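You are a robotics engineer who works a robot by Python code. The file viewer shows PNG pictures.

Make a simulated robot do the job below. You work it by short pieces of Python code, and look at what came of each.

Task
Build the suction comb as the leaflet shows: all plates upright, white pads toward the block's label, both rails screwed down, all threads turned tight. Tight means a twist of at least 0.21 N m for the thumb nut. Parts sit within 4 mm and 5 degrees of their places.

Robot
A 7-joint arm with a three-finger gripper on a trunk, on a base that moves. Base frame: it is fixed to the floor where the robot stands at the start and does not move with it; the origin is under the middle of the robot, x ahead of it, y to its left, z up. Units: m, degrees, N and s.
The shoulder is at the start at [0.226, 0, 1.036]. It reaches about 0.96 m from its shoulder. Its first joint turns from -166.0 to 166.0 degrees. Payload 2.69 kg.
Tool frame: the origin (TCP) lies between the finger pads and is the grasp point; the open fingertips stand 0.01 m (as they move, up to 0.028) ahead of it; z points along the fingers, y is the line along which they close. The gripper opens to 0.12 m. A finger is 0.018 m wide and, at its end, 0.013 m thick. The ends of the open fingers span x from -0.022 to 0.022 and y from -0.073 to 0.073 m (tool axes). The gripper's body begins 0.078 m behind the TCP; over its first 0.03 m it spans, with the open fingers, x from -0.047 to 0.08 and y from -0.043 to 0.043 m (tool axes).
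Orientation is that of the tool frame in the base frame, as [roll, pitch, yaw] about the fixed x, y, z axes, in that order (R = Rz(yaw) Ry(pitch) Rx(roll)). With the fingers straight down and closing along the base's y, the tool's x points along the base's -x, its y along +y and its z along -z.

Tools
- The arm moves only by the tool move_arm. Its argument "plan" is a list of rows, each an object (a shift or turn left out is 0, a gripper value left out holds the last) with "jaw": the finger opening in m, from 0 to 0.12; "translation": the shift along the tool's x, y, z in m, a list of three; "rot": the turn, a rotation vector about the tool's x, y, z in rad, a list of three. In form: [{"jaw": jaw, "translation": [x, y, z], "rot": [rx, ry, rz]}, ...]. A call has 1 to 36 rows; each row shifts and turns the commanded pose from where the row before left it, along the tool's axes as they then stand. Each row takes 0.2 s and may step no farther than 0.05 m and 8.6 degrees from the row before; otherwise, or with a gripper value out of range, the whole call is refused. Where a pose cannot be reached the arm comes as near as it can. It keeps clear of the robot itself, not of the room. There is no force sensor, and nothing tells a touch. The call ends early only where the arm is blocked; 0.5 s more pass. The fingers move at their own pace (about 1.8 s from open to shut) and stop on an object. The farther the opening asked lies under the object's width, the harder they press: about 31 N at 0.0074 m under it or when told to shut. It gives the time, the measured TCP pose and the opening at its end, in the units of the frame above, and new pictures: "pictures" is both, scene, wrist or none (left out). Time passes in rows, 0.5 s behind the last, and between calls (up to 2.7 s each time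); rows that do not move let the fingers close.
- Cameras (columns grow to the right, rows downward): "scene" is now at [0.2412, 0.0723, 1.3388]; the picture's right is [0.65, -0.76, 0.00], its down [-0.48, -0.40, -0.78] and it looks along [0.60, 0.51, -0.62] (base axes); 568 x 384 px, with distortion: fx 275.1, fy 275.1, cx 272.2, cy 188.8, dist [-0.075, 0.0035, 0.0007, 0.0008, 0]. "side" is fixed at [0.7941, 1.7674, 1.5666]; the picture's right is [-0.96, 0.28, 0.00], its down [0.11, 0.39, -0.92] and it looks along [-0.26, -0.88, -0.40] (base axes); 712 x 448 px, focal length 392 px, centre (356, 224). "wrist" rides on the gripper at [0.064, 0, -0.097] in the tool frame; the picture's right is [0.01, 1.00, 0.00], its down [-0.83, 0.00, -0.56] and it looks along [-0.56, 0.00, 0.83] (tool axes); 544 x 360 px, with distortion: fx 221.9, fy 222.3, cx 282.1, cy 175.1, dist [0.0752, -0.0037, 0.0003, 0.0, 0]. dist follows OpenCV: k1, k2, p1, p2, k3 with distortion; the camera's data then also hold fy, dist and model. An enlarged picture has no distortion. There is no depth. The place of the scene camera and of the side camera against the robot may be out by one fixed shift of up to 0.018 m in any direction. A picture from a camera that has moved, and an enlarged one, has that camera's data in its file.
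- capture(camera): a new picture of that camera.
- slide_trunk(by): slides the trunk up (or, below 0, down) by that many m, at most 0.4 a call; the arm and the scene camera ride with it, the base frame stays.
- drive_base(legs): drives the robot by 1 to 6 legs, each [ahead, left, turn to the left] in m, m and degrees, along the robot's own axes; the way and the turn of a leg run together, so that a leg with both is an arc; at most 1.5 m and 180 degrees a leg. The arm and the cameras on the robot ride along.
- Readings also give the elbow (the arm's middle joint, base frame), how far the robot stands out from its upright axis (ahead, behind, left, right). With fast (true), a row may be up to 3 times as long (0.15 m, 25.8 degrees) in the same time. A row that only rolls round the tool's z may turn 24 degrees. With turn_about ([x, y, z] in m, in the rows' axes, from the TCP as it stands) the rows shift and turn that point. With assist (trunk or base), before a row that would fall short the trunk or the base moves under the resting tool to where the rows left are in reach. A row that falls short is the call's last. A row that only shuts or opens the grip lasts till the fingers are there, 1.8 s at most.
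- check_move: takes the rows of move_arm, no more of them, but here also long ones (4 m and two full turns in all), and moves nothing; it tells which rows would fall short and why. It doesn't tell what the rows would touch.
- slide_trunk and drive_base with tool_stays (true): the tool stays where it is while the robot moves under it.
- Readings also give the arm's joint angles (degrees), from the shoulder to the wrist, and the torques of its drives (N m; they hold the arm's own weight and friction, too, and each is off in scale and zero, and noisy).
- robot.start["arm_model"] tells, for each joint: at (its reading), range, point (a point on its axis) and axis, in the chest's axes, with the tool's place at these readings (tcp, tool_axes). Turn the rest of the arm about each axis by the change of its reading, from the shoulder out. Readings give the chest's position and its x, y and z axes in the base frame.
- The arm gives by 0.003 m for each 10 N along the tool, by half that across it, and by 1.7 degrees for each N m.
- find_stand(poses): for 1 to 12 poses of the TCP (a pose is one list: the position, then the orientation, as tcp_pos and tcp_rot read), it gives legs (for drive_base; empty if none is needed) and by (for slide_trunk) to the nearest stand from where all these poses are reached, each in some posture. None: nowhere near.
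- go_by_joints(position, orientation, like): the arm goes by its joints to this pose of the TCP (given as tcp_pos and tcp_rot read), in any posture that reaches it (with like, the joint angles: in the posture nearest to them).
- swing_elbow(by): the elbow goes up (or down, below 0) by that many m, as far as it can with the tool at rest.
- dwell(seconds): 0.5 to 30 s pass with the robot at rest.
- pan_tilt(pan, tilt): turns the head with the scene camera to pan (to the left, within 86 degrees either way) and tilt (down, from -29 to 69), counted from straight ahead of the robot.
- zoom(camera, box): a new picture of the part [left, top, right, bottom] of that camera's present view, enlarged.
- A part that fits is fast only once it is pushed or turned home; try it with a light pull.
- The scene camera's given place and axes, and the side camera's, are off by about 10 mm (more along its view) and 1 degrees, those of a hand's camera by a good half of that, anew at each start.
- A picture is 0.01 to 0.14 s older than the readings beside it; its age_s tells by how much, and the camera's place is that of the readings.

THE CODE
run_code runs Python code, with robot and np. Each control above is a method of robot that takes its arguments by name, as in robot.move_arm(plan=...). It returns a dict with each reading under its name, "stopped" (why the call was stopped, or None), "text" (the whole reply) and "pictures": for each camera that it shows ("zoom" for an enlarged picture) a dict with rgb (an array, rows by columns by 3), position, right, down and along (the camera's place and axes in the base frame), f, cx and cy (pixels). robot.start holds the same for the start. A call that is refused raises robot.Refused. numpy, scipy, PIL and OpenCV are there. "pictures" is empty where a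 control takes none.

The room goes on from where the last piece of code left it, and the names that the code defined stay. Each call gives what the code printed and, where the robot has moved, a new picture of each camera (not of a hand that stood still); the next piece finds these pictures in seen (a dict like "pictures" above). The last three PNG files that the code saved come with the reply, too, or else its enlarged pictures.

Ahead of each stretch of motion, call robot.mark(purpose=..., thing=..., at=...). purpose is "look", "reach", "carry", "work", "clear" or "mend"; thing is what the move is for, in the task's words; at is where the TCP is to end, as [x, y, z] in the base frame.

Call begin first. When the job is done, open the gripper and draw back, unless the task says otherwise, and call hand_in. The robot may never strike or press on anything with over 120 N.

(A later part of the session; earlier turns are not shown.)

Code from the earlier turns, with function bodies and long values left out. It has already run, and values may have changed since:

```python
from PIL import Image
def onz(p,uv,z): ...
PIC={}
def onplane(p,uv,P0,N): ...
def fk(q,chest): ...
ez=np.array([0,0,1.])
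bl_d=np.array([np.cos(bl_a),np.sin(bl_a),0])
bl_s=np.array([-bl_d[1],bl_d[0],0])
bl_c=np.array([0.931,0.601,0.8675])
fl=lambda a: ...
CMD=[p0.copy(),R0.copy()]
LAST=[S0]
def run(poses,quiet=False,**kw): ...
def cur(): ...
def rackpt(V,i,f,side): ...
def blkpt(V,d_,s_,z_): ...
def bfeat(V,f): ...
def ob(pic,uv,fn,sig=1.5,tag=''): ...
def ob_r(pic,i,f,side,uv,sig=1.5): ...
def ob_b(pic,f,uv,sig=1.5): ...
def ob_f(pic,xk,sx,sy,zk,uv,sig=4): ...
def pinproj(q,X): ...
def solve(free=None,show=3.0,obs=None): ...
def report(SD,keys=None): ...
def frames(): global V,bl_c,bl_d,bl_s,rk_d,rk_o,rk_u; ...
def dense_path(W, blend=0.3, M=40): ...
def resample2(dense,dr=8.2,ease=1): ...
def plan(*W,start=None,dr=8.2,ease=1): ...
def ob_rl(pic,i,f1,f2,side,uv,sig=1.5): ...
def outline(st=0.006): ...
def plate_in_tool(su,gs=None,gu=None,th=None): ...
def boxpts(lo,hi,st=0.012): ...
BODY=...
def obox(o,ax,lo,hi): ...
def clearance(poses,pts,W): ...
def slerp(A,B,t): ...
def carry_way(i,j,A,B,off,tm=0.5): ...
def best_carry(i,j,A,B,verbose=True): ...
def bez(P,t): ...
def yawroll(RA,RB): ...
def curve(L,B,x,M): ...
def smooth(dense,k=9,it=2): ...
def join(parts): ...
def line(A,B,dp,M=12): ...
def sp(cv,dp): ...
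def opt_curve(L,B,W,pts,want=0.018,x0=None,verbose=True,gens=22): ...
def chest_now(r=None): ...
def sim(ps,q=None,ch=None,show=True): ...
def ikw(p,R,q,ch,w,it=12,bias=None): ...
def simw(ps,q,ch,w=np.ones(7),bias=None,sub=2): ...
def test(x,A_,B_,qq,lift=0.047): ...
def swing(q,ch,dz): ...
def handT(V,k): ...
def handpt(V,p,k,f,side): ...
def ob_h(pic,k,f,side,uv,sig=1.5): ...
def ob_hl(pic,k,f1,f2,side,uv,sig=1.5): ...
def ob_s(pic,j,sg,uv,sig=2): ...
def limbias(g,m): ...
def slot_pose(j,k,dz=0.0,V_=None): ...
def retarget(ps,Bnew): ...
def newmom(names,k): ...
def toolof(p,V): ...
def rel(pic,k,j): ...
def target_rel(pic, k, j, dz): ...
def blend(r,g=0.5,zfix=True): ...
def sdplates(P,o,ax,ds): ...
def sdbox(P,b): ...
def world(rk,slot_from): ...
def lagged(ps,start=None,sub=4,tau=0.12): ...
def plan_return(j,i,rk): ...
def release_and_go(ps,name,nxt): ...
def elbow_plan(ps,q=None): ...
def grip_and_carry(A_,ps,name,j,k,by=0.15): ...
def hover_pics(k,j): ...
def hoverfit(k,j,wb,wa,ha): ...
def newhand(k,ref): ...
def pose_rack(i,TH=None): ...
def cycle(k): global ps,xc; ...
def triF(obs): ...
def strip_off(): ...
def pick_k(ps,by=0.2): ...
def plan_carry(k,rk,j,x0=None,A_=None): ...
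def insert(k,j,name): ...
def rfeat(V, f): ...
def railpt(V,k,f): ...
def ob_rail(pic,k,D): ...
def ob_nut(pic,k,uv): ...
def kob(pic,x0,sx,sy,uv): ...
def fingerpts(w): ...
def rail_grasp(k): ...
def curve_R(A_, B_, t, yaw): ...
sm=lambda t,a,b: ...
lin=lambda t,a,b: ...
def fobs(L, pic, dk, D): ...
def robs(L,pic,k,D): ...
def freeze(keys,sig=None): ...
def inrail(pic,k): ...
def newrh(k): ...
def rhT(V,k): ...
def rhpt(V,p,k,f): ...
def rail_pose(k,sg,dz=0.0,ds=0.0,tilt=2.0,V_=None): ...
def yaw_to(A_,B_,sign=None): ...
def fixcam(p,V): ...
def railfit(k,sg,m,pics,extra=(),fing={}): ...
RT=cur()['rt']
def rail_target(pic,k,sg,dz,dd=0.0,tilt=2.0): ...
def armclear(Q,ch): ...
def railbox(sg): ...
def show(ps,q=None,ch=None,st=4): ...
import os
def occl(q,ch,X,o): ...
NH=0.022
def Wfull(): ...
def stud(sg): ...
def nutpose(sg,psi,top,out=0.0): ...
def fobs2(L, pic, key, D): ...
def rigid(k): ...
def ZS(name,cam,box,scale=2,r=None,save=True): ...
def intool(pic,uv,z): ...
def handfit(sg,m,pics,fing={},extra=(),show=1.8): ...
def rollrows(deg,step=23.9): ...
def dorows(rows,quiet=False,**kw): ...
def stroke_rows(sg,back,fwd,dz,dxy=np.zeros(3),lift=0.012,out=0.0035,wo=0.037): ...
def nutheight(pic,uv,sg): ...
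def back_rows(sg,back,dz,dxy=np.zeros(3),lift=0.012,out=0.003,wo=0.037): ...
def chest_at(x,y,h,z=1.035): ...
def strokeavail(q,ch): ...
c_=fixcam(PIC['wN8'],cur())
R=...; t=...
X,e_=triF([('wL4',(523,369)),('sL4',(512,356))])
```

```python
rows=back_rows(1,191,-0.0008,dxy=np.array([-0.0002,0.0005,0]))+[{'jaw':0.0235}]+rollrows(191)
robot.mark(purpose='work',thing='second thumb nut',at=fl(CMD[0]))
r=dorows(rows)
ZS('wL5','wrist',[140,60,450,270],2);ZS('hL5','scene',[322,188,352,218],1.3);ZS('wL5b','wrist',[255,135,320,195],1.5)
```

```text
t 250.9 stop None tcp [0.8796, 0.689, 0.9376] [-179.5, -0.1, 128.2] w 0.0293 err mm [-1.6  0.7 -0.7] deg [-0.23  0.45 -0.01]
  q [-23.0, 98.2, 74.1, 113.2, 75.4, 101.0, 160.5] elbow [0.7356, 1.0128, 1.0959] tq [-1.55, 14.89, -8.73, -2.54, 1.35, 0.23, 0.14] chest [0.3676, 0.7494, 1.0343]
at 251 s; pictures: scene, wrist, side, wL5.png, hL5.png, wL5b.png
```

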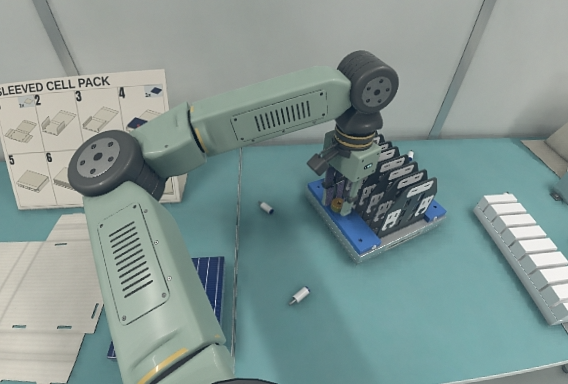

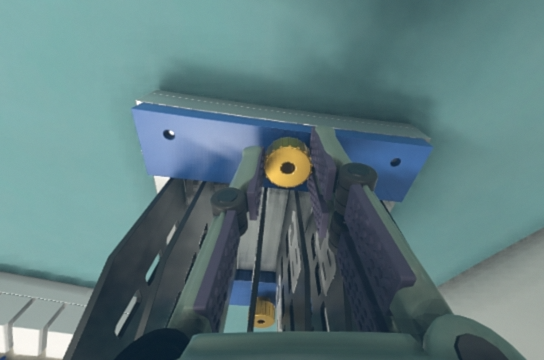

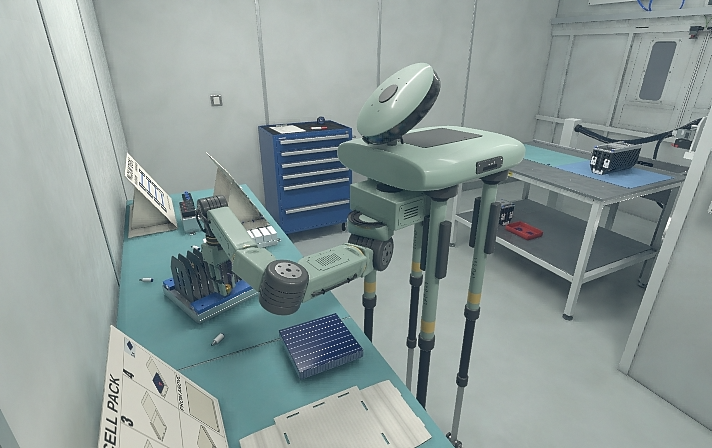

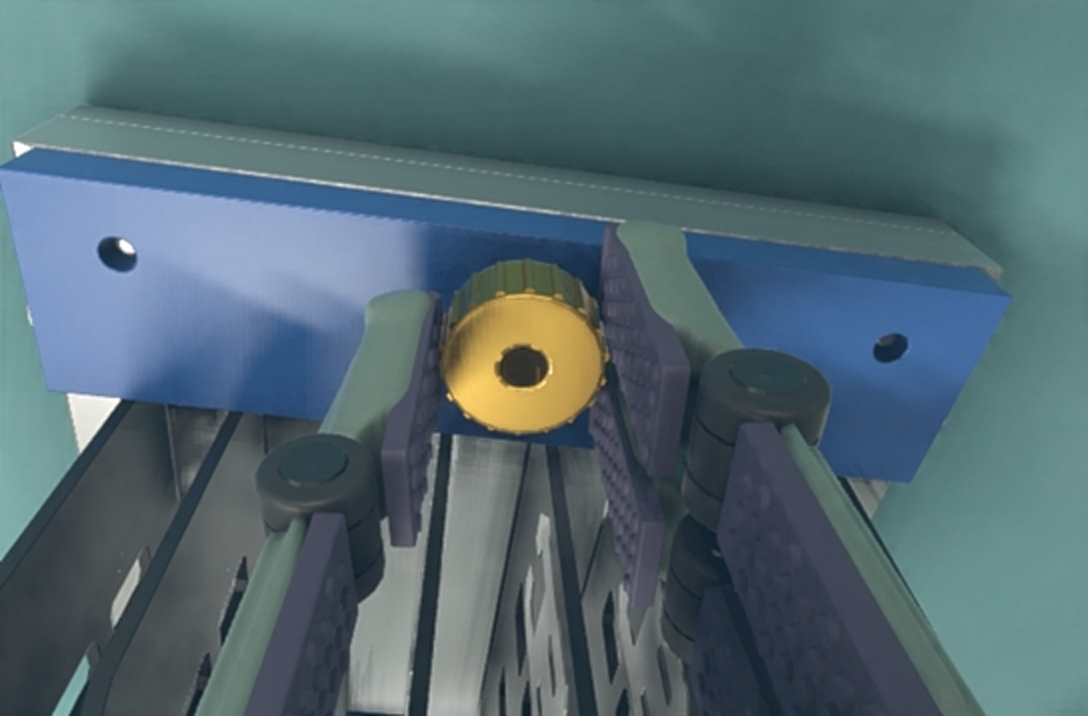

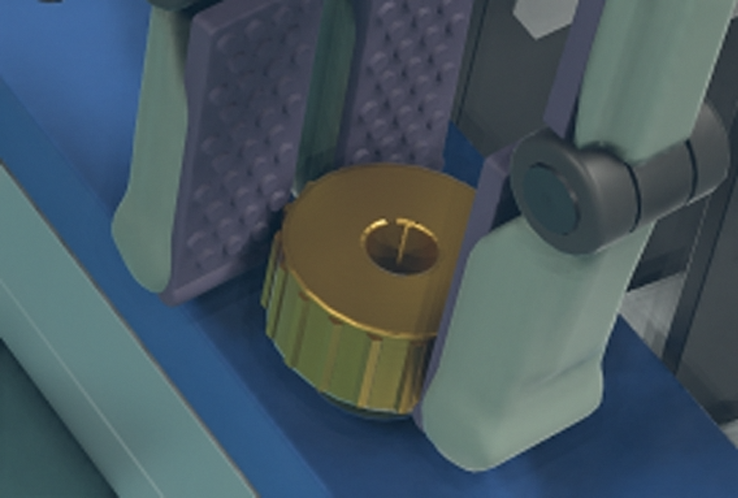

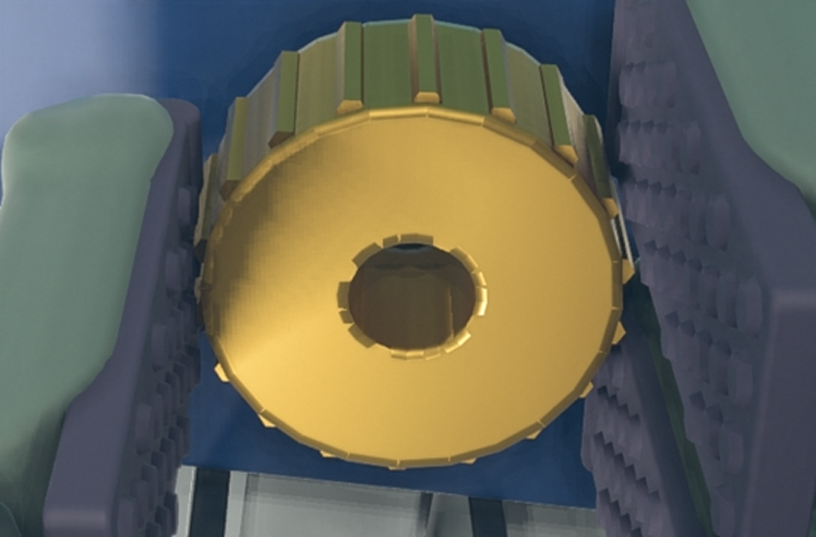

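```python
ims=[]
for i in range(3):
    r=dorows(back_rows(1,191,0.00055)+[{'jaw':0.0235}]+rollrows(191))
    ims.append(ZS('wLs%d'%i,'wrist',[255,135,320,195],1,save=False)['rgb'])
    if r['stopped'] or r['joint torques'][6]>0.25 or abs(r['width']-0.029)>0.001:break
Image.fromarray(np.hstack(ims)).save('strip.png')
ZS('wL6','wrist',[140,60,450,270],2)
```

```text
t 256.3 stop None tcp [0.8805, 0.6893, 0.9364] [-179.7, -0.1, 127.8] w 0.0288 err mm [-0.7  1.  -1.4] deg [-0.11  0.3  -0.42]
  q [-23.1, 98.6, 74.6, 113.5, 75.5, 100.4, 160.9] elbow [0.7347, 1.0131, 1.0984] tq [-1.19, 15.23, -9.6, -2.84, 0.72, 0.63, 0.14] chest [0.3676, 0.7495, 1.0368]
t 261.6 stop None tcp [0.88, 0.6896, 0.936] [-179.5, 0.0, 128.2] w 0.0294 err mm [-1.2  1.3 -1.2] deg [-0.31  0.39 -0.02]
  q [-23.3, 99.1, 74.6, 113.3, 74.8, 100.2, 160.8] elbow [0.7354, 1.0121, 1.0969] tq [-2.24, 15.7, -9.93, -3.11, 1.7, 0.19, 0.12] chest [0.3669, 0.7495, 1.032]
t 267.0 stop None tcp [0.8794, 0.689, 0.9367] [-179.6, 0.0, 128.1] w 0.0289 err mm [-1.8  0.7  0. ] deg [-0.25  0.31 -0.12]
  q [-23.2, 99.2, 74.8, 113.3, 74.9, 99.9, 160.9] elbow [0.7364, 1.01, 1.0994] tq [-1.47, 15.49, -9.42, -3.39, 1.33, 0.34, 0.11] chest [0.3668, 0.7494, 1.0318]
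at 267 s; pictures: scene, wrist, side, strip.png, wL6.png
```

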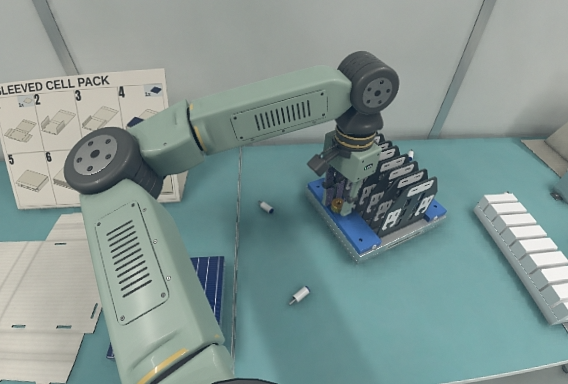

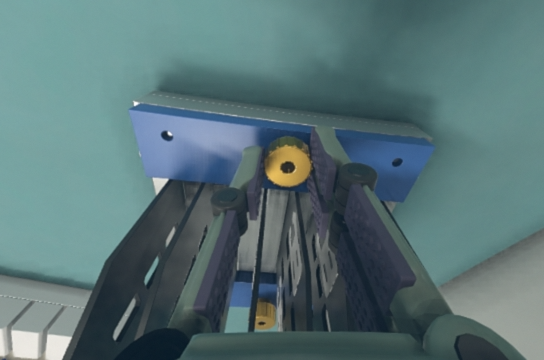

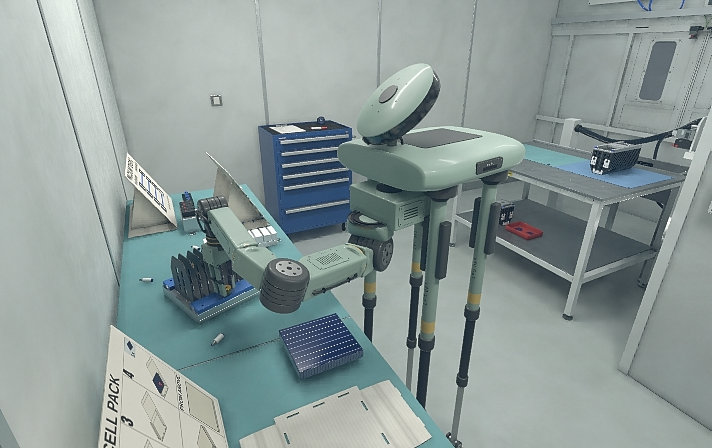

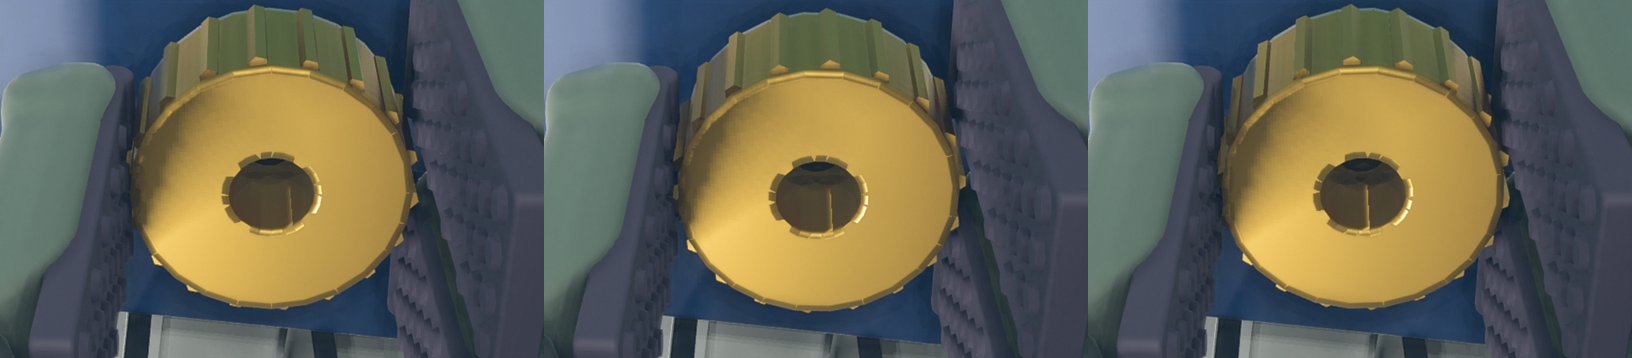

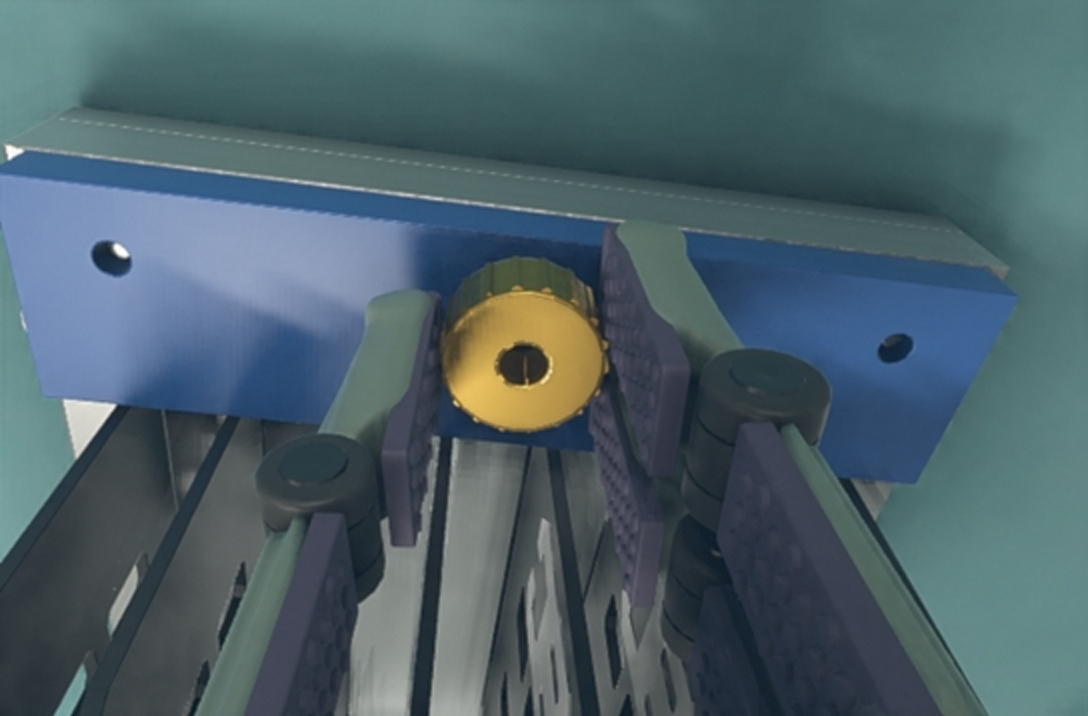

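```python
ims=[]
for i in range(2):
    r=dorows(back_rows(1,191,0.00075)+[{'jaw':0.0235}]+rollrows(191))
    ims.append(ZS('wLt%d'%i,'wrist',[255,135,320,195],1.3,save=False)['rgb'])
    if r['stopped'] or r['joint torques'][6]>0.25 or abs(r['width']-0.029)>0.001:break
Image.fromarray(np.hstack(ims)).save('strip.png')
ZS('wL7','wrist',[140,60,450,270],2);ZS('sL7','side',[215,275,240,300],1.2)
```

```text
t 272.4 stop None tcp [0.8801, 0.689, 0.9357] [-179.5, 0.1, 127.9] w 0.0289 err mm [-1.1  0.7 -0.2] deg [-0.39  0.33 -0.32]
  q [-23.6, 99.6, 75.3, 113.4, 74.6, 99.0, 161.4] elbow [0.733, 1.0145, 1.1038] tq [-2.34, 14.8, -8.64, -3.09, 1.49, 0.54, 0.13] chest [0.3663, 0.7497, 1.0338]
t 277.8 stop None tcp [0.8805, 0.6882, 0.9343] [-179.4, -0.1, 128.1] w 0.0292 err mm [-0.7 -0.1 -0.9] deg [-0.29  0.53 -0.11]
  q [-22.8, 96.9, 73.6, 113.4, 76.3, 101.9, 160.4] elbow [0.738, 1.0104, 1.0859] tq [-1.78, 16.07, -9.69, -3.8, 2.18, 0.22, 0.16] chest [0.3663, 0.7496, 1.0335]
at 278 s; pictures: scene, wrist, side, strip.png, wL7.png, sL7.png
```

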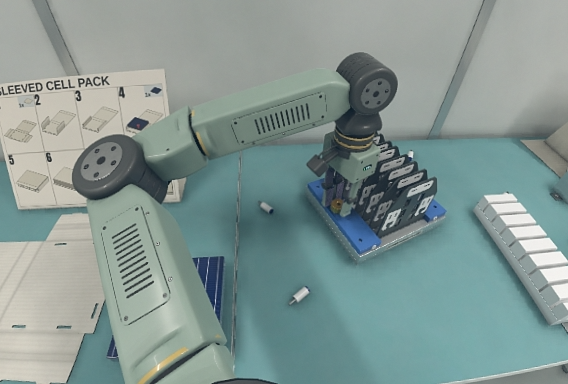

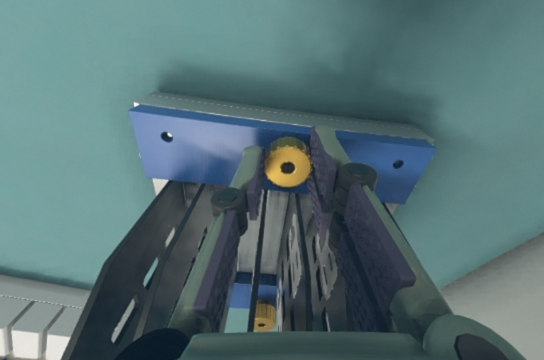

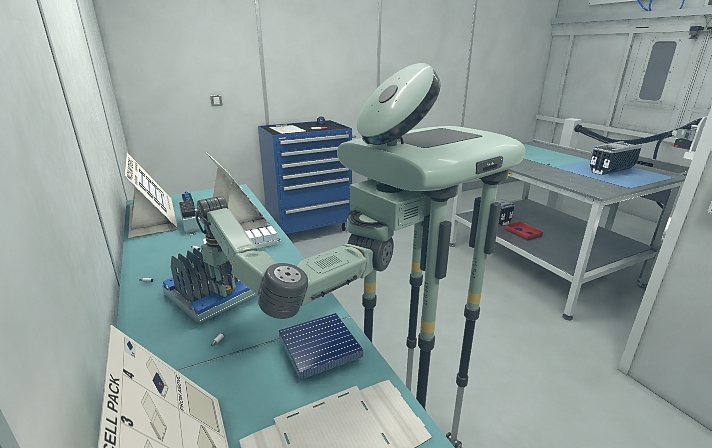

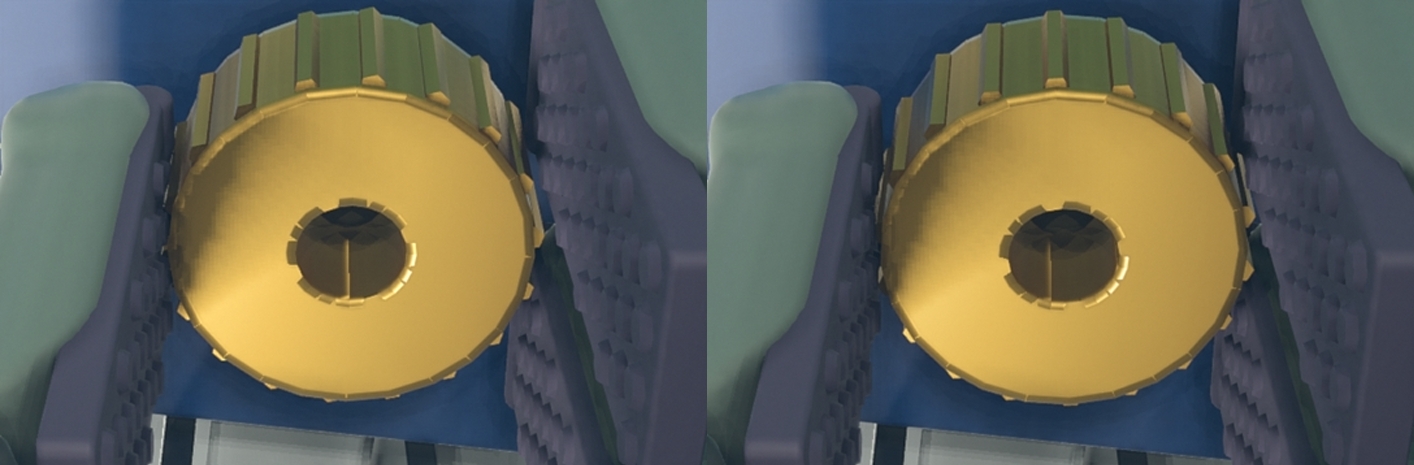

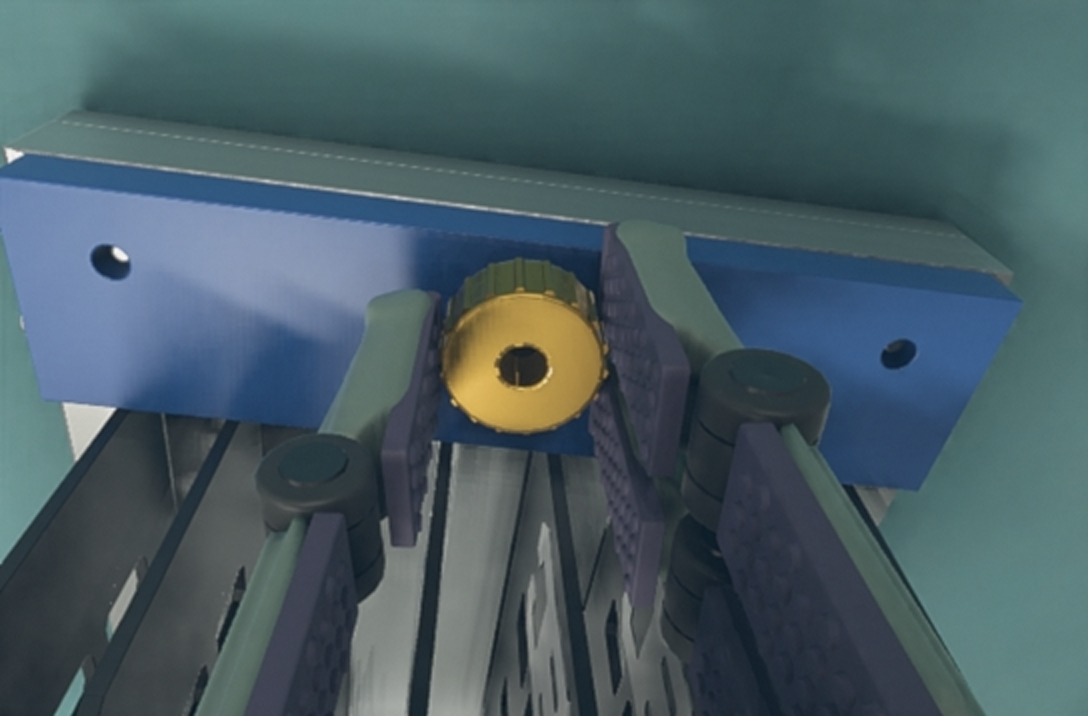

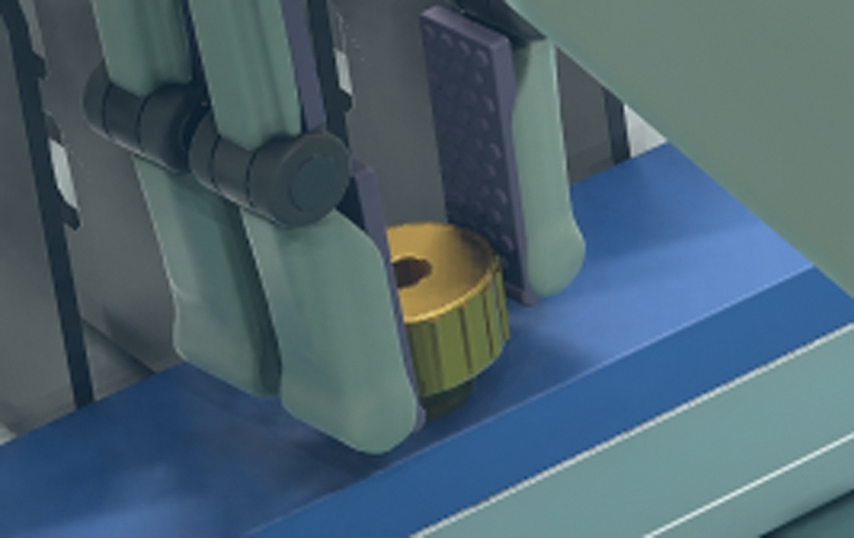

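```python
r=dorows(back_rows(1,191,0.0005)+[{'jaw':0.0}]+rollrows(110,22)+rollrows(36,12))
ZS('wL8b','wrist',[255,135,320,195],1.5);ZS('hL8','scene',[322,188,352,218],1.3)
```

```text
t 283.3 stop None tcp [0.8814, 0.6883, 0.9356] [-179.6, -0.2, 173.5] w 0.0286 err mm [0.2 0.  0.9] deg [-0.37  0.24  0.29]
  q [-23.5, 98.9, 75.3, 113.6, 75.4, 99.4, 115.7] elbow [0.7344, 1.0101, 1.1023] tq [-2.31, 14.77, -8.97, -2.6, 1.46, 0.47, 0.29] chest [0.367, 0.7502, 1.0363]
at 283 s; pictures: scene, wrist, side, wL8b.png, hL8.png
```

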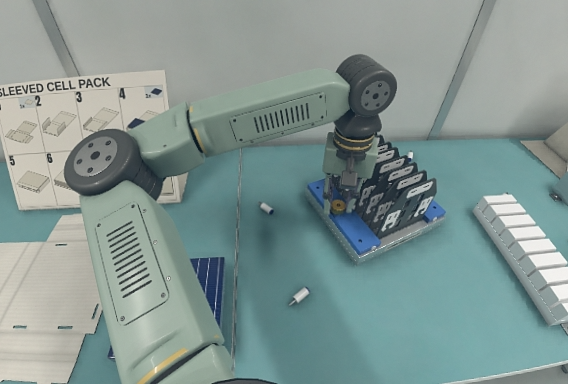

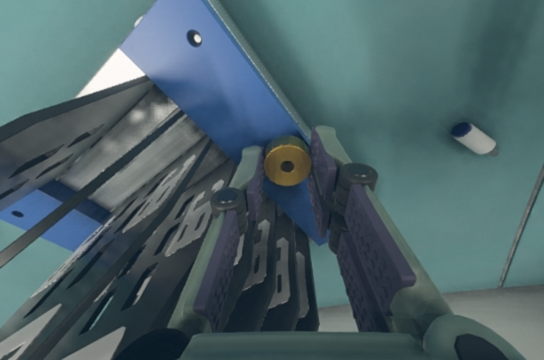

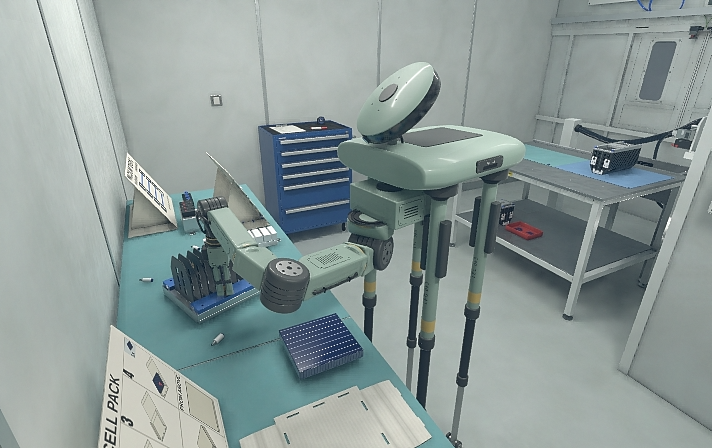

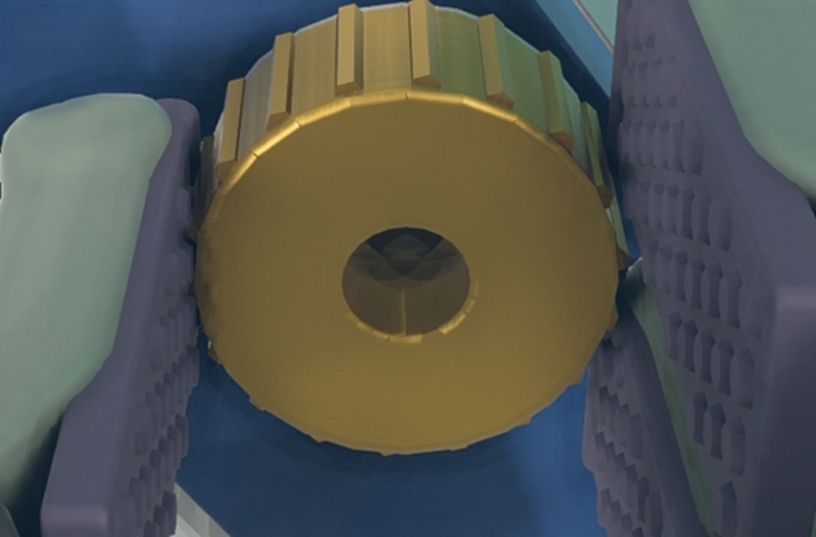

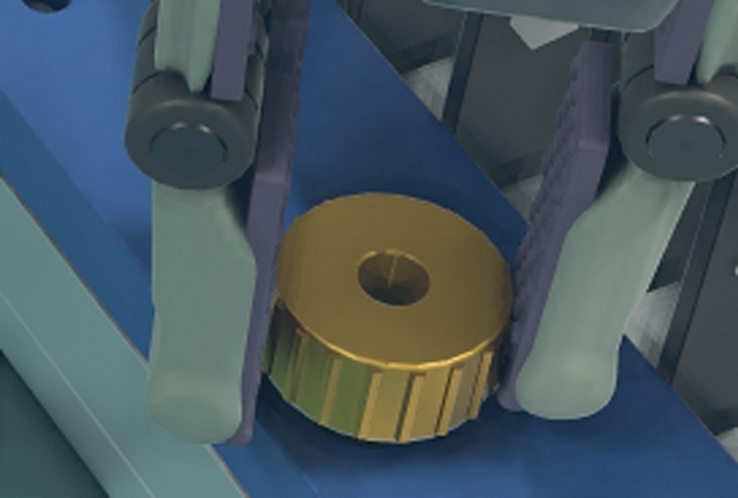

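```python
def wrench(tq,tq0,q):
    p_,R_,pts_,axs=fk(np.array(q),chest_now());J=np.vstack([np.cross(axs,p_-pts_).T,axs.T]);d=np.array(tq)-np.array(tq0);w=1/np.array([.35,.35,.3,.25,.1,.1,.04])
    return np.linalg.lstsq((J.T*w[:,None]),d*w,rcond=None)[0].round(2)
print('wrench by arm',wrench(LAST[0]['joint torques'],[-0.3,14.6,-9.0,-2.0,0.0,0.1,0.11],LAST[0]['joint angles']))
r=dorows(rollrows(16,4))
print('wrench by arm',wrench(r['joint torques'],[-0.3,14.6,-9.0,-2.0,0.0,0.1,0.11],r['joint angles']))
ZS('wL9b','wrist',[255,135,320,195],1.5);ZS('hL9','scene',[322,188,352,218],1.3)
```

```text
wrench by arm [ 1.27  5.11 -1.58 -0.4  -1.   -0.17]
t 284.5 stop None tcp [0.8796, 0.6877, 0.9349] [-179.6, 0.0, 157.7] w 0.0286 err mm [-1.6 -0.6  0.2] deg [-0.37  0.15  0.48]
  q [-23.9, 101.1, 76.1, 113.5, 73.9, 97.7, 131.9] elbow [0.7339, 1.0132, 1.1118] tq [-1.61, 14.94, -8.56, -2.88, 1.15, 0.86, 0.45] chest [0.3666, 0.7489, 1.0324]
wrench by arm [ 3.45  3.3  -0.43  0.31 -0.07 -0.34]
at 284 s; pictures: scene, wrist, side, wL9b.png, hL9.png
```

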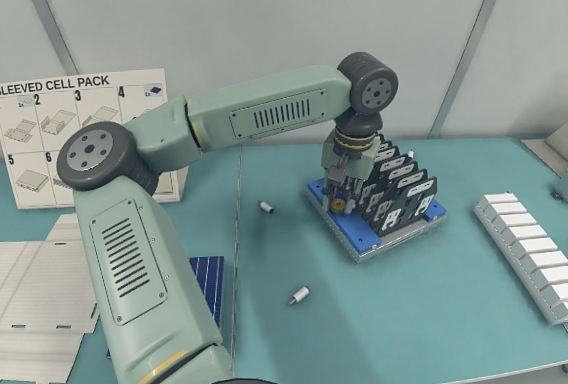

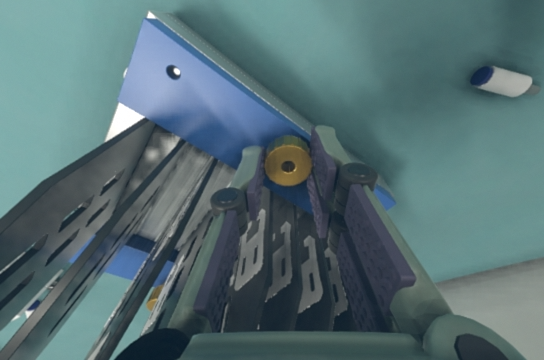

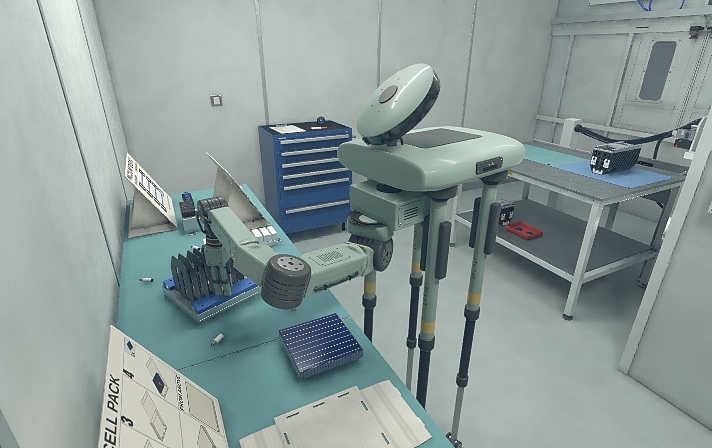

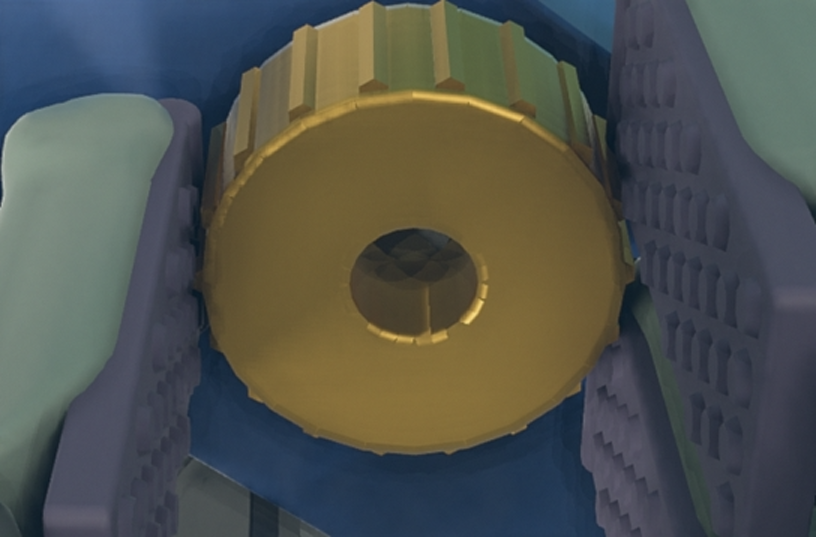

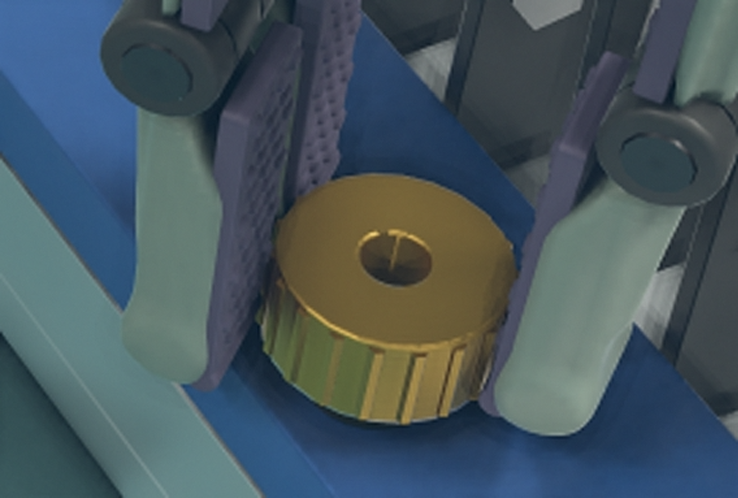

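```python
A=(CMD[0].copy(),CMD[1].copy());P1=A[0]+ez*0.014+bl_s*0.001;E=A[0]+ez*0.13+bl_s*0.11-bl_d*0.06
ctrl=[P1,P1+ez*0.03+bl_s*0.01,E-bl_s*0.04+bl_d*0.03-ez*0.02,E]
seg=[(bez(ctrl,t),A[1],0.016+0.022*np.sin(np.pi*t)) for t in np.linspace(0,1,60)]
ps=resample2(line(A,(P1,A[1]),0.014)+seg,8.0,1);jw=[0.038,0.038,0.04,0.05,0.065]+[0.08]*20
W=Wfull();W['nutL']=obox(stud(1)+ez*RT,[A[1][:,0],A[1][:,1],ez],[-.0145,-.0145,0],[.0145,.0145,NH]);lg=lagged(ps)
cl=[clearance(lg[4*i:4*i+4],np.vstack([fingerpts(jw[i]),BODY]),W) for i in range(len(ps))]
print([(list(c.items())[0][0],list(c.items())[0][1][0],c.get('bplates',(9,))[0]) for c in cl]);show(ps,st=4)
assert min(list(c.values())[0][0] for c in cl)>0.003
robot.mark(purpose='clear',thing='second thumb nut',at=fl(E))
r=run([(A[0],A[1],0.038)]+[(P[0],P[1],jw[i]) for i,P in enumerate(ps)])
ZS('hF','scene',[295,125,460,275],2.4);ZS('sF','side',[150,228,275,330],2);ZS('hF2','scene',[320,186,356,222],1.3)
```

```text
[('nutL', 0.0041, 0.0105), ('nutL', 0.0036, 0.011), ('nutL', 0.0101, 0.0129), ('bplates', 0.0247, 0.0247), ('bplates', 0.0419, 0.0419), ('bplates', 0.0687, 0.0687), ('bplates', 0.0974, 0.0974), ('bplates', 0.1187, 0.1187)]
arm (0.115, 'bplates', 0)
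[0.881 0.689 0.942] [-24. 103.  76. 113.  73.  97. 133.] [0.73 1.01 1.12] 0.0
[0.821 0.728 1.032] [-34. 110.  63. 117.  60. 103. 133.] [0.67 1.04 1.17] 0.0
[0.773 0.751 1.065] [-41. 112.  55. 121.  52. 105. 132.] [0.63 1.06 1.18] 0.0
t 287.1 stop None tcp [0.7735, 0.755, 1.0629] [-179.8, 0.2, 157.1] w 0.08 err mm [ 0.6  3.7 -1.8] deg [-0.26 -0.11 -0.12]
  q [-41.2, 110.0, 54.4, 121.9, 52.8, 106.2, 131.9] elbow [0.6367, 1.0708, 1.1768] tq [0.16, 11.54, -6.14, -4.49, -0.08, 0.22, 0.11] chest [0.3669, 0.749, 1.0343]
at 287 s; pictures: scene, wrist, side, hF.png, sF.png, hF2.png
```

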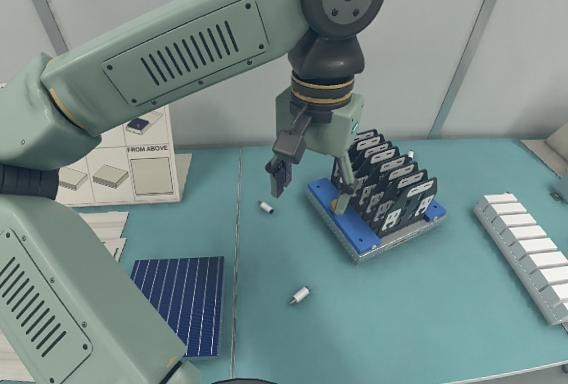

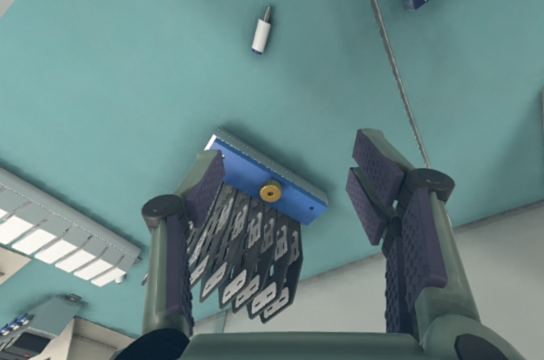

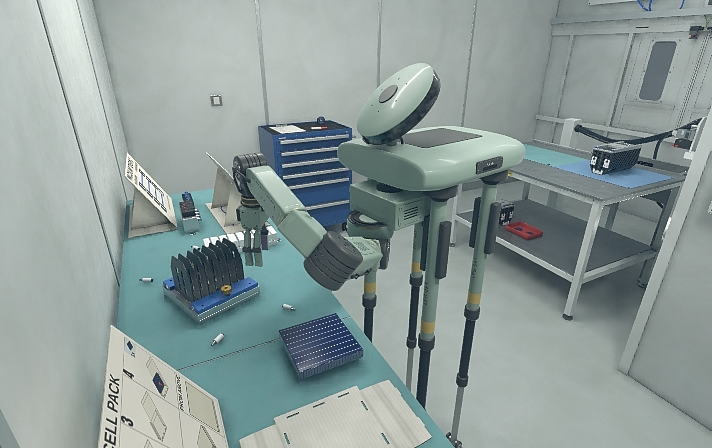

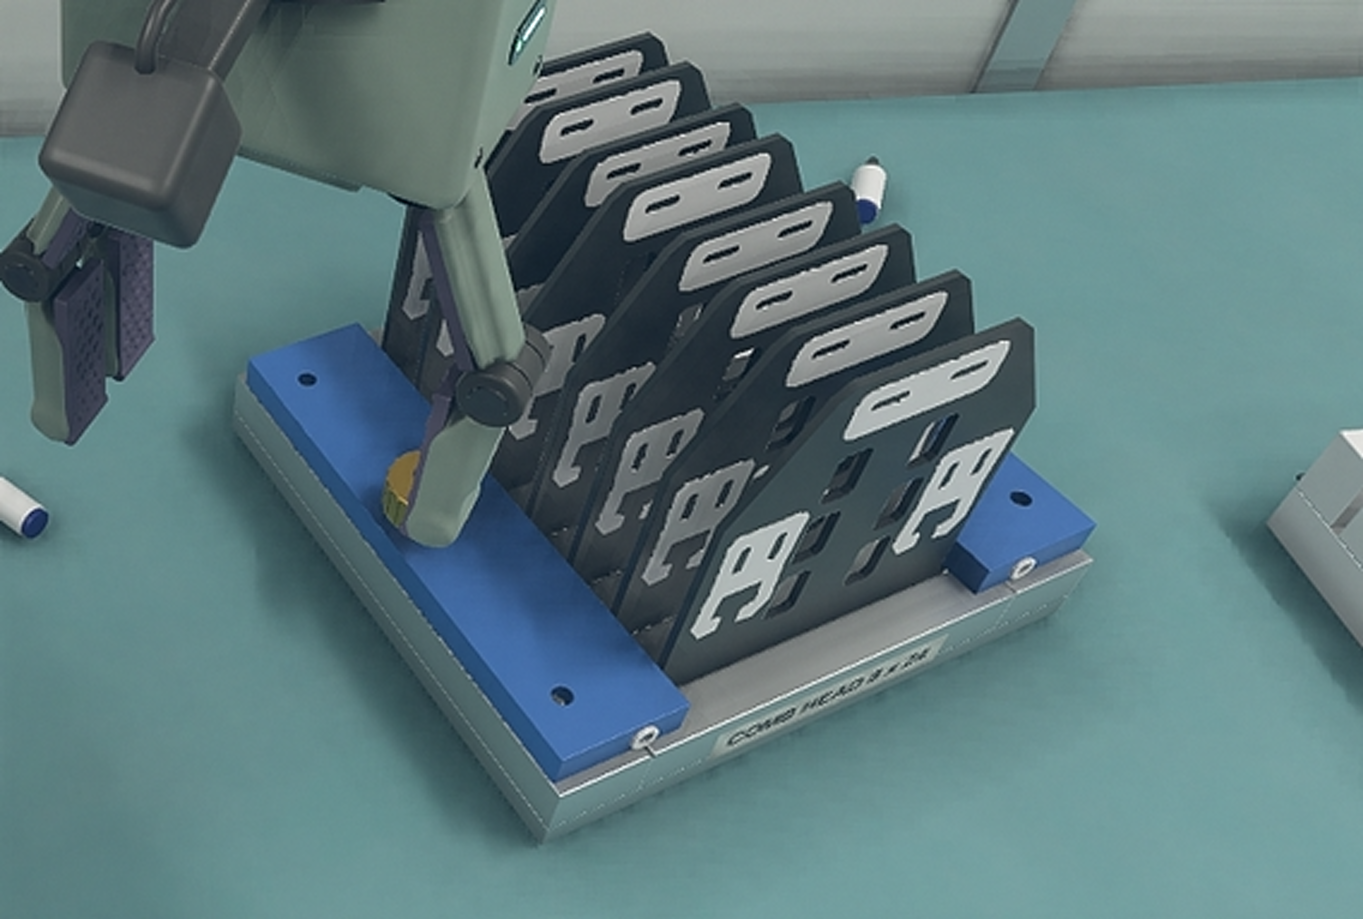

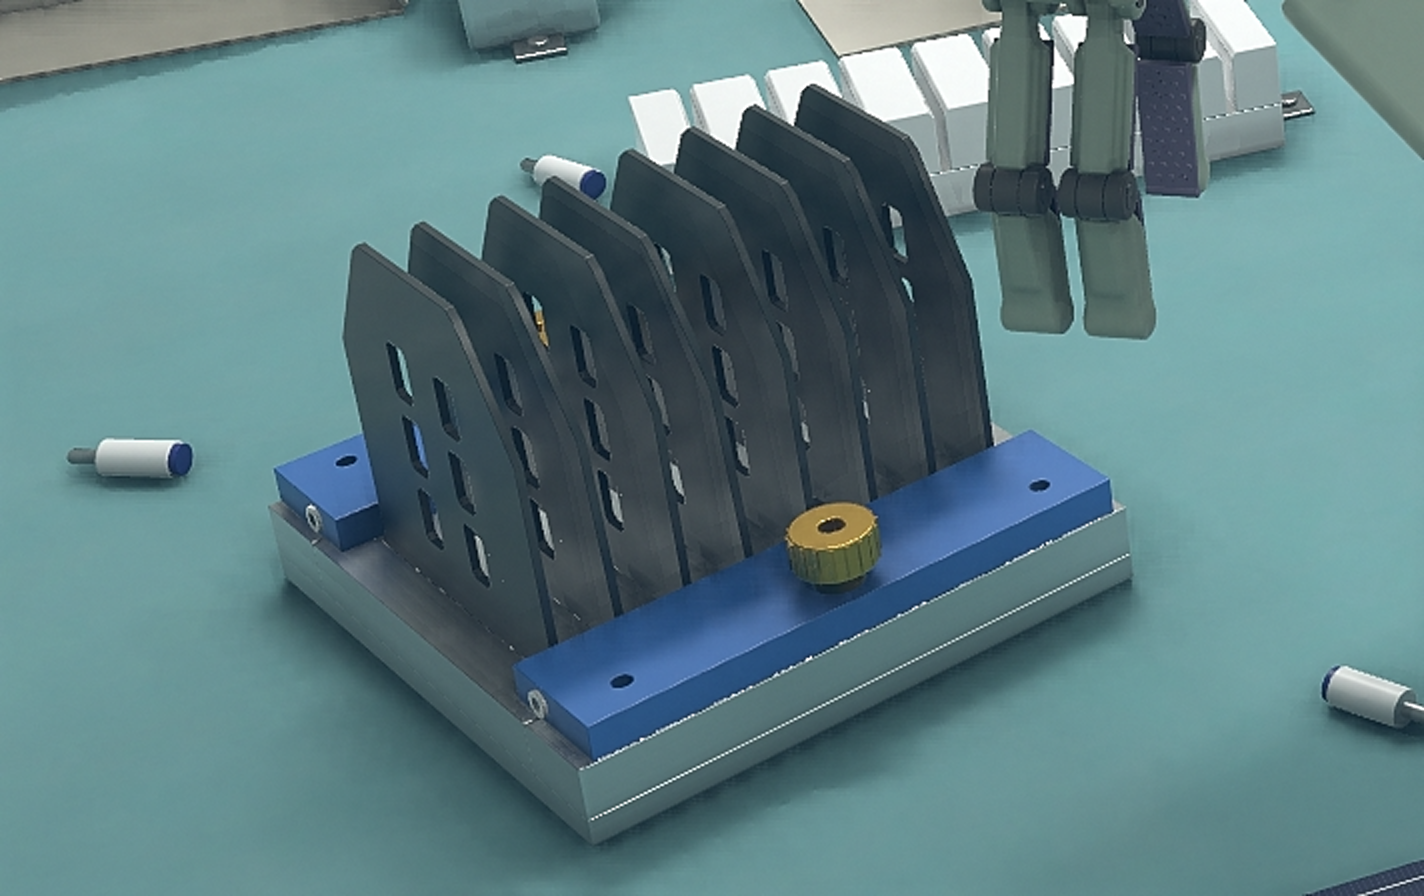

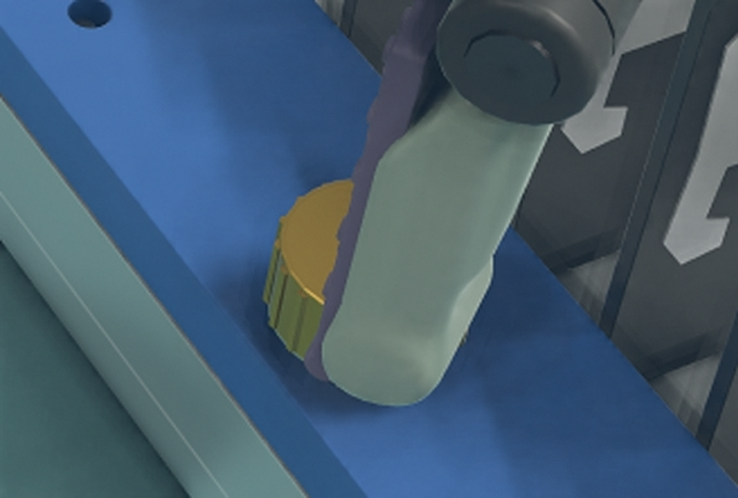

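```python
print([f for f in sorted(os.listdir('.'),key=os.path.getmtime)][:30])
V=cur();c_=fixcam(PIC['sF'],V)
print({f_:pinproj(c_,bfeat(V,f_)).round().tolist() for f_ in('cBL','cFL','cBR','bBL')})
print('left nut top',pinproj(c_,stud(1)+ez*(RT+NH)).round(),{f_:pinproj(c_,railpt(V,'railL',f_)).round().tolist() for f_ in('hL','hR')},pinproj(c_,railpt(V,'railR','hL')).round())
for j,uv in zip(range(7,-1,-1),[(358,243),(420,222),(498,196),(556,177),(630,150),(692,127),(754,106),(812,85)]):
    Y=onplane(c_,uv,bl_c-bl_s*0.028,bl_s);print(j,np.round([((Y-bl_c)@bl_d-0.024*(j-3.5))*1000,(Y-bl_c)[2]*1000],1))
```

```text
['now.json', 'printed.txt', 'a.png', 'b.png', 'c.png', 's_blk.png', 's_rack.png', 'h_blk.png', 'h_rack.png', 'h_pl.png', 's_grip.png', 's_all.png', 'h_grip.png', 's_leaf.png', 's_rob.png', 'w_fing0.png', 'w1.png', 'h1.png', 'h1b.png', 'w2.png', 'h2.png', 'w3.png', 'h3.png', 'w4.png', 'h4.png', 's4.png', 'w5.png', 'w5b.png', 'h5.png', 'w6.png']
{'cBL': [580.0, 769.0], 'cFL': [1126.0, 506.0], 'cBR': [269.0, 506.0], 'bBL': [595.0, 847.0]}
left nut top [832. 526.] {'hL': [1040.0, 486.0], 'hR': [623.0, 681.0]} [348. 461.]
7 [  2.8 133. ]
6 [  5.5 132.6]
5 [  2.1 131.9]
4 [  5.1 131.2]
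3 [  1.4 131.4]
2 [  1.5 131.7]
1 [  1.1 131.2]
0 [  1.6 131.3]
at 287 s; pictures: none, as the robot has not moved
```

View /workdir/runs/start0/a.png

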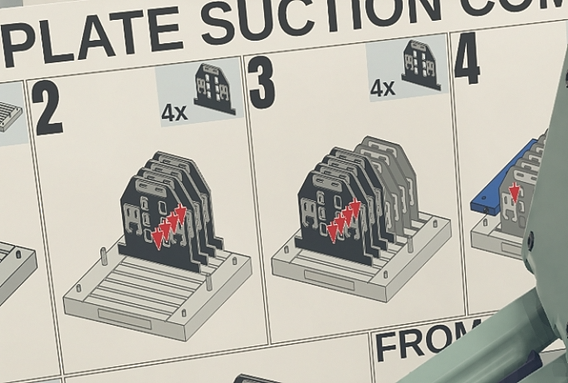

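View /workdir/runs/start0/b.png

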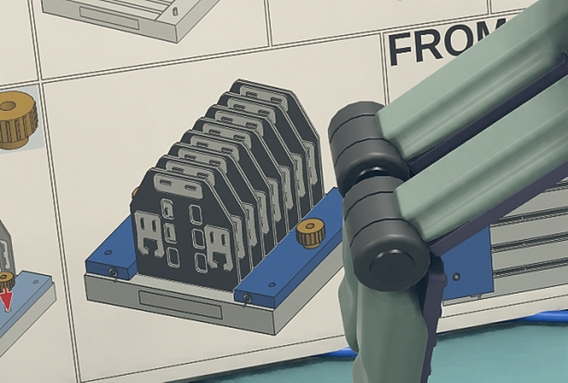

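Request:
hand_in()

```text
Handed in.
```

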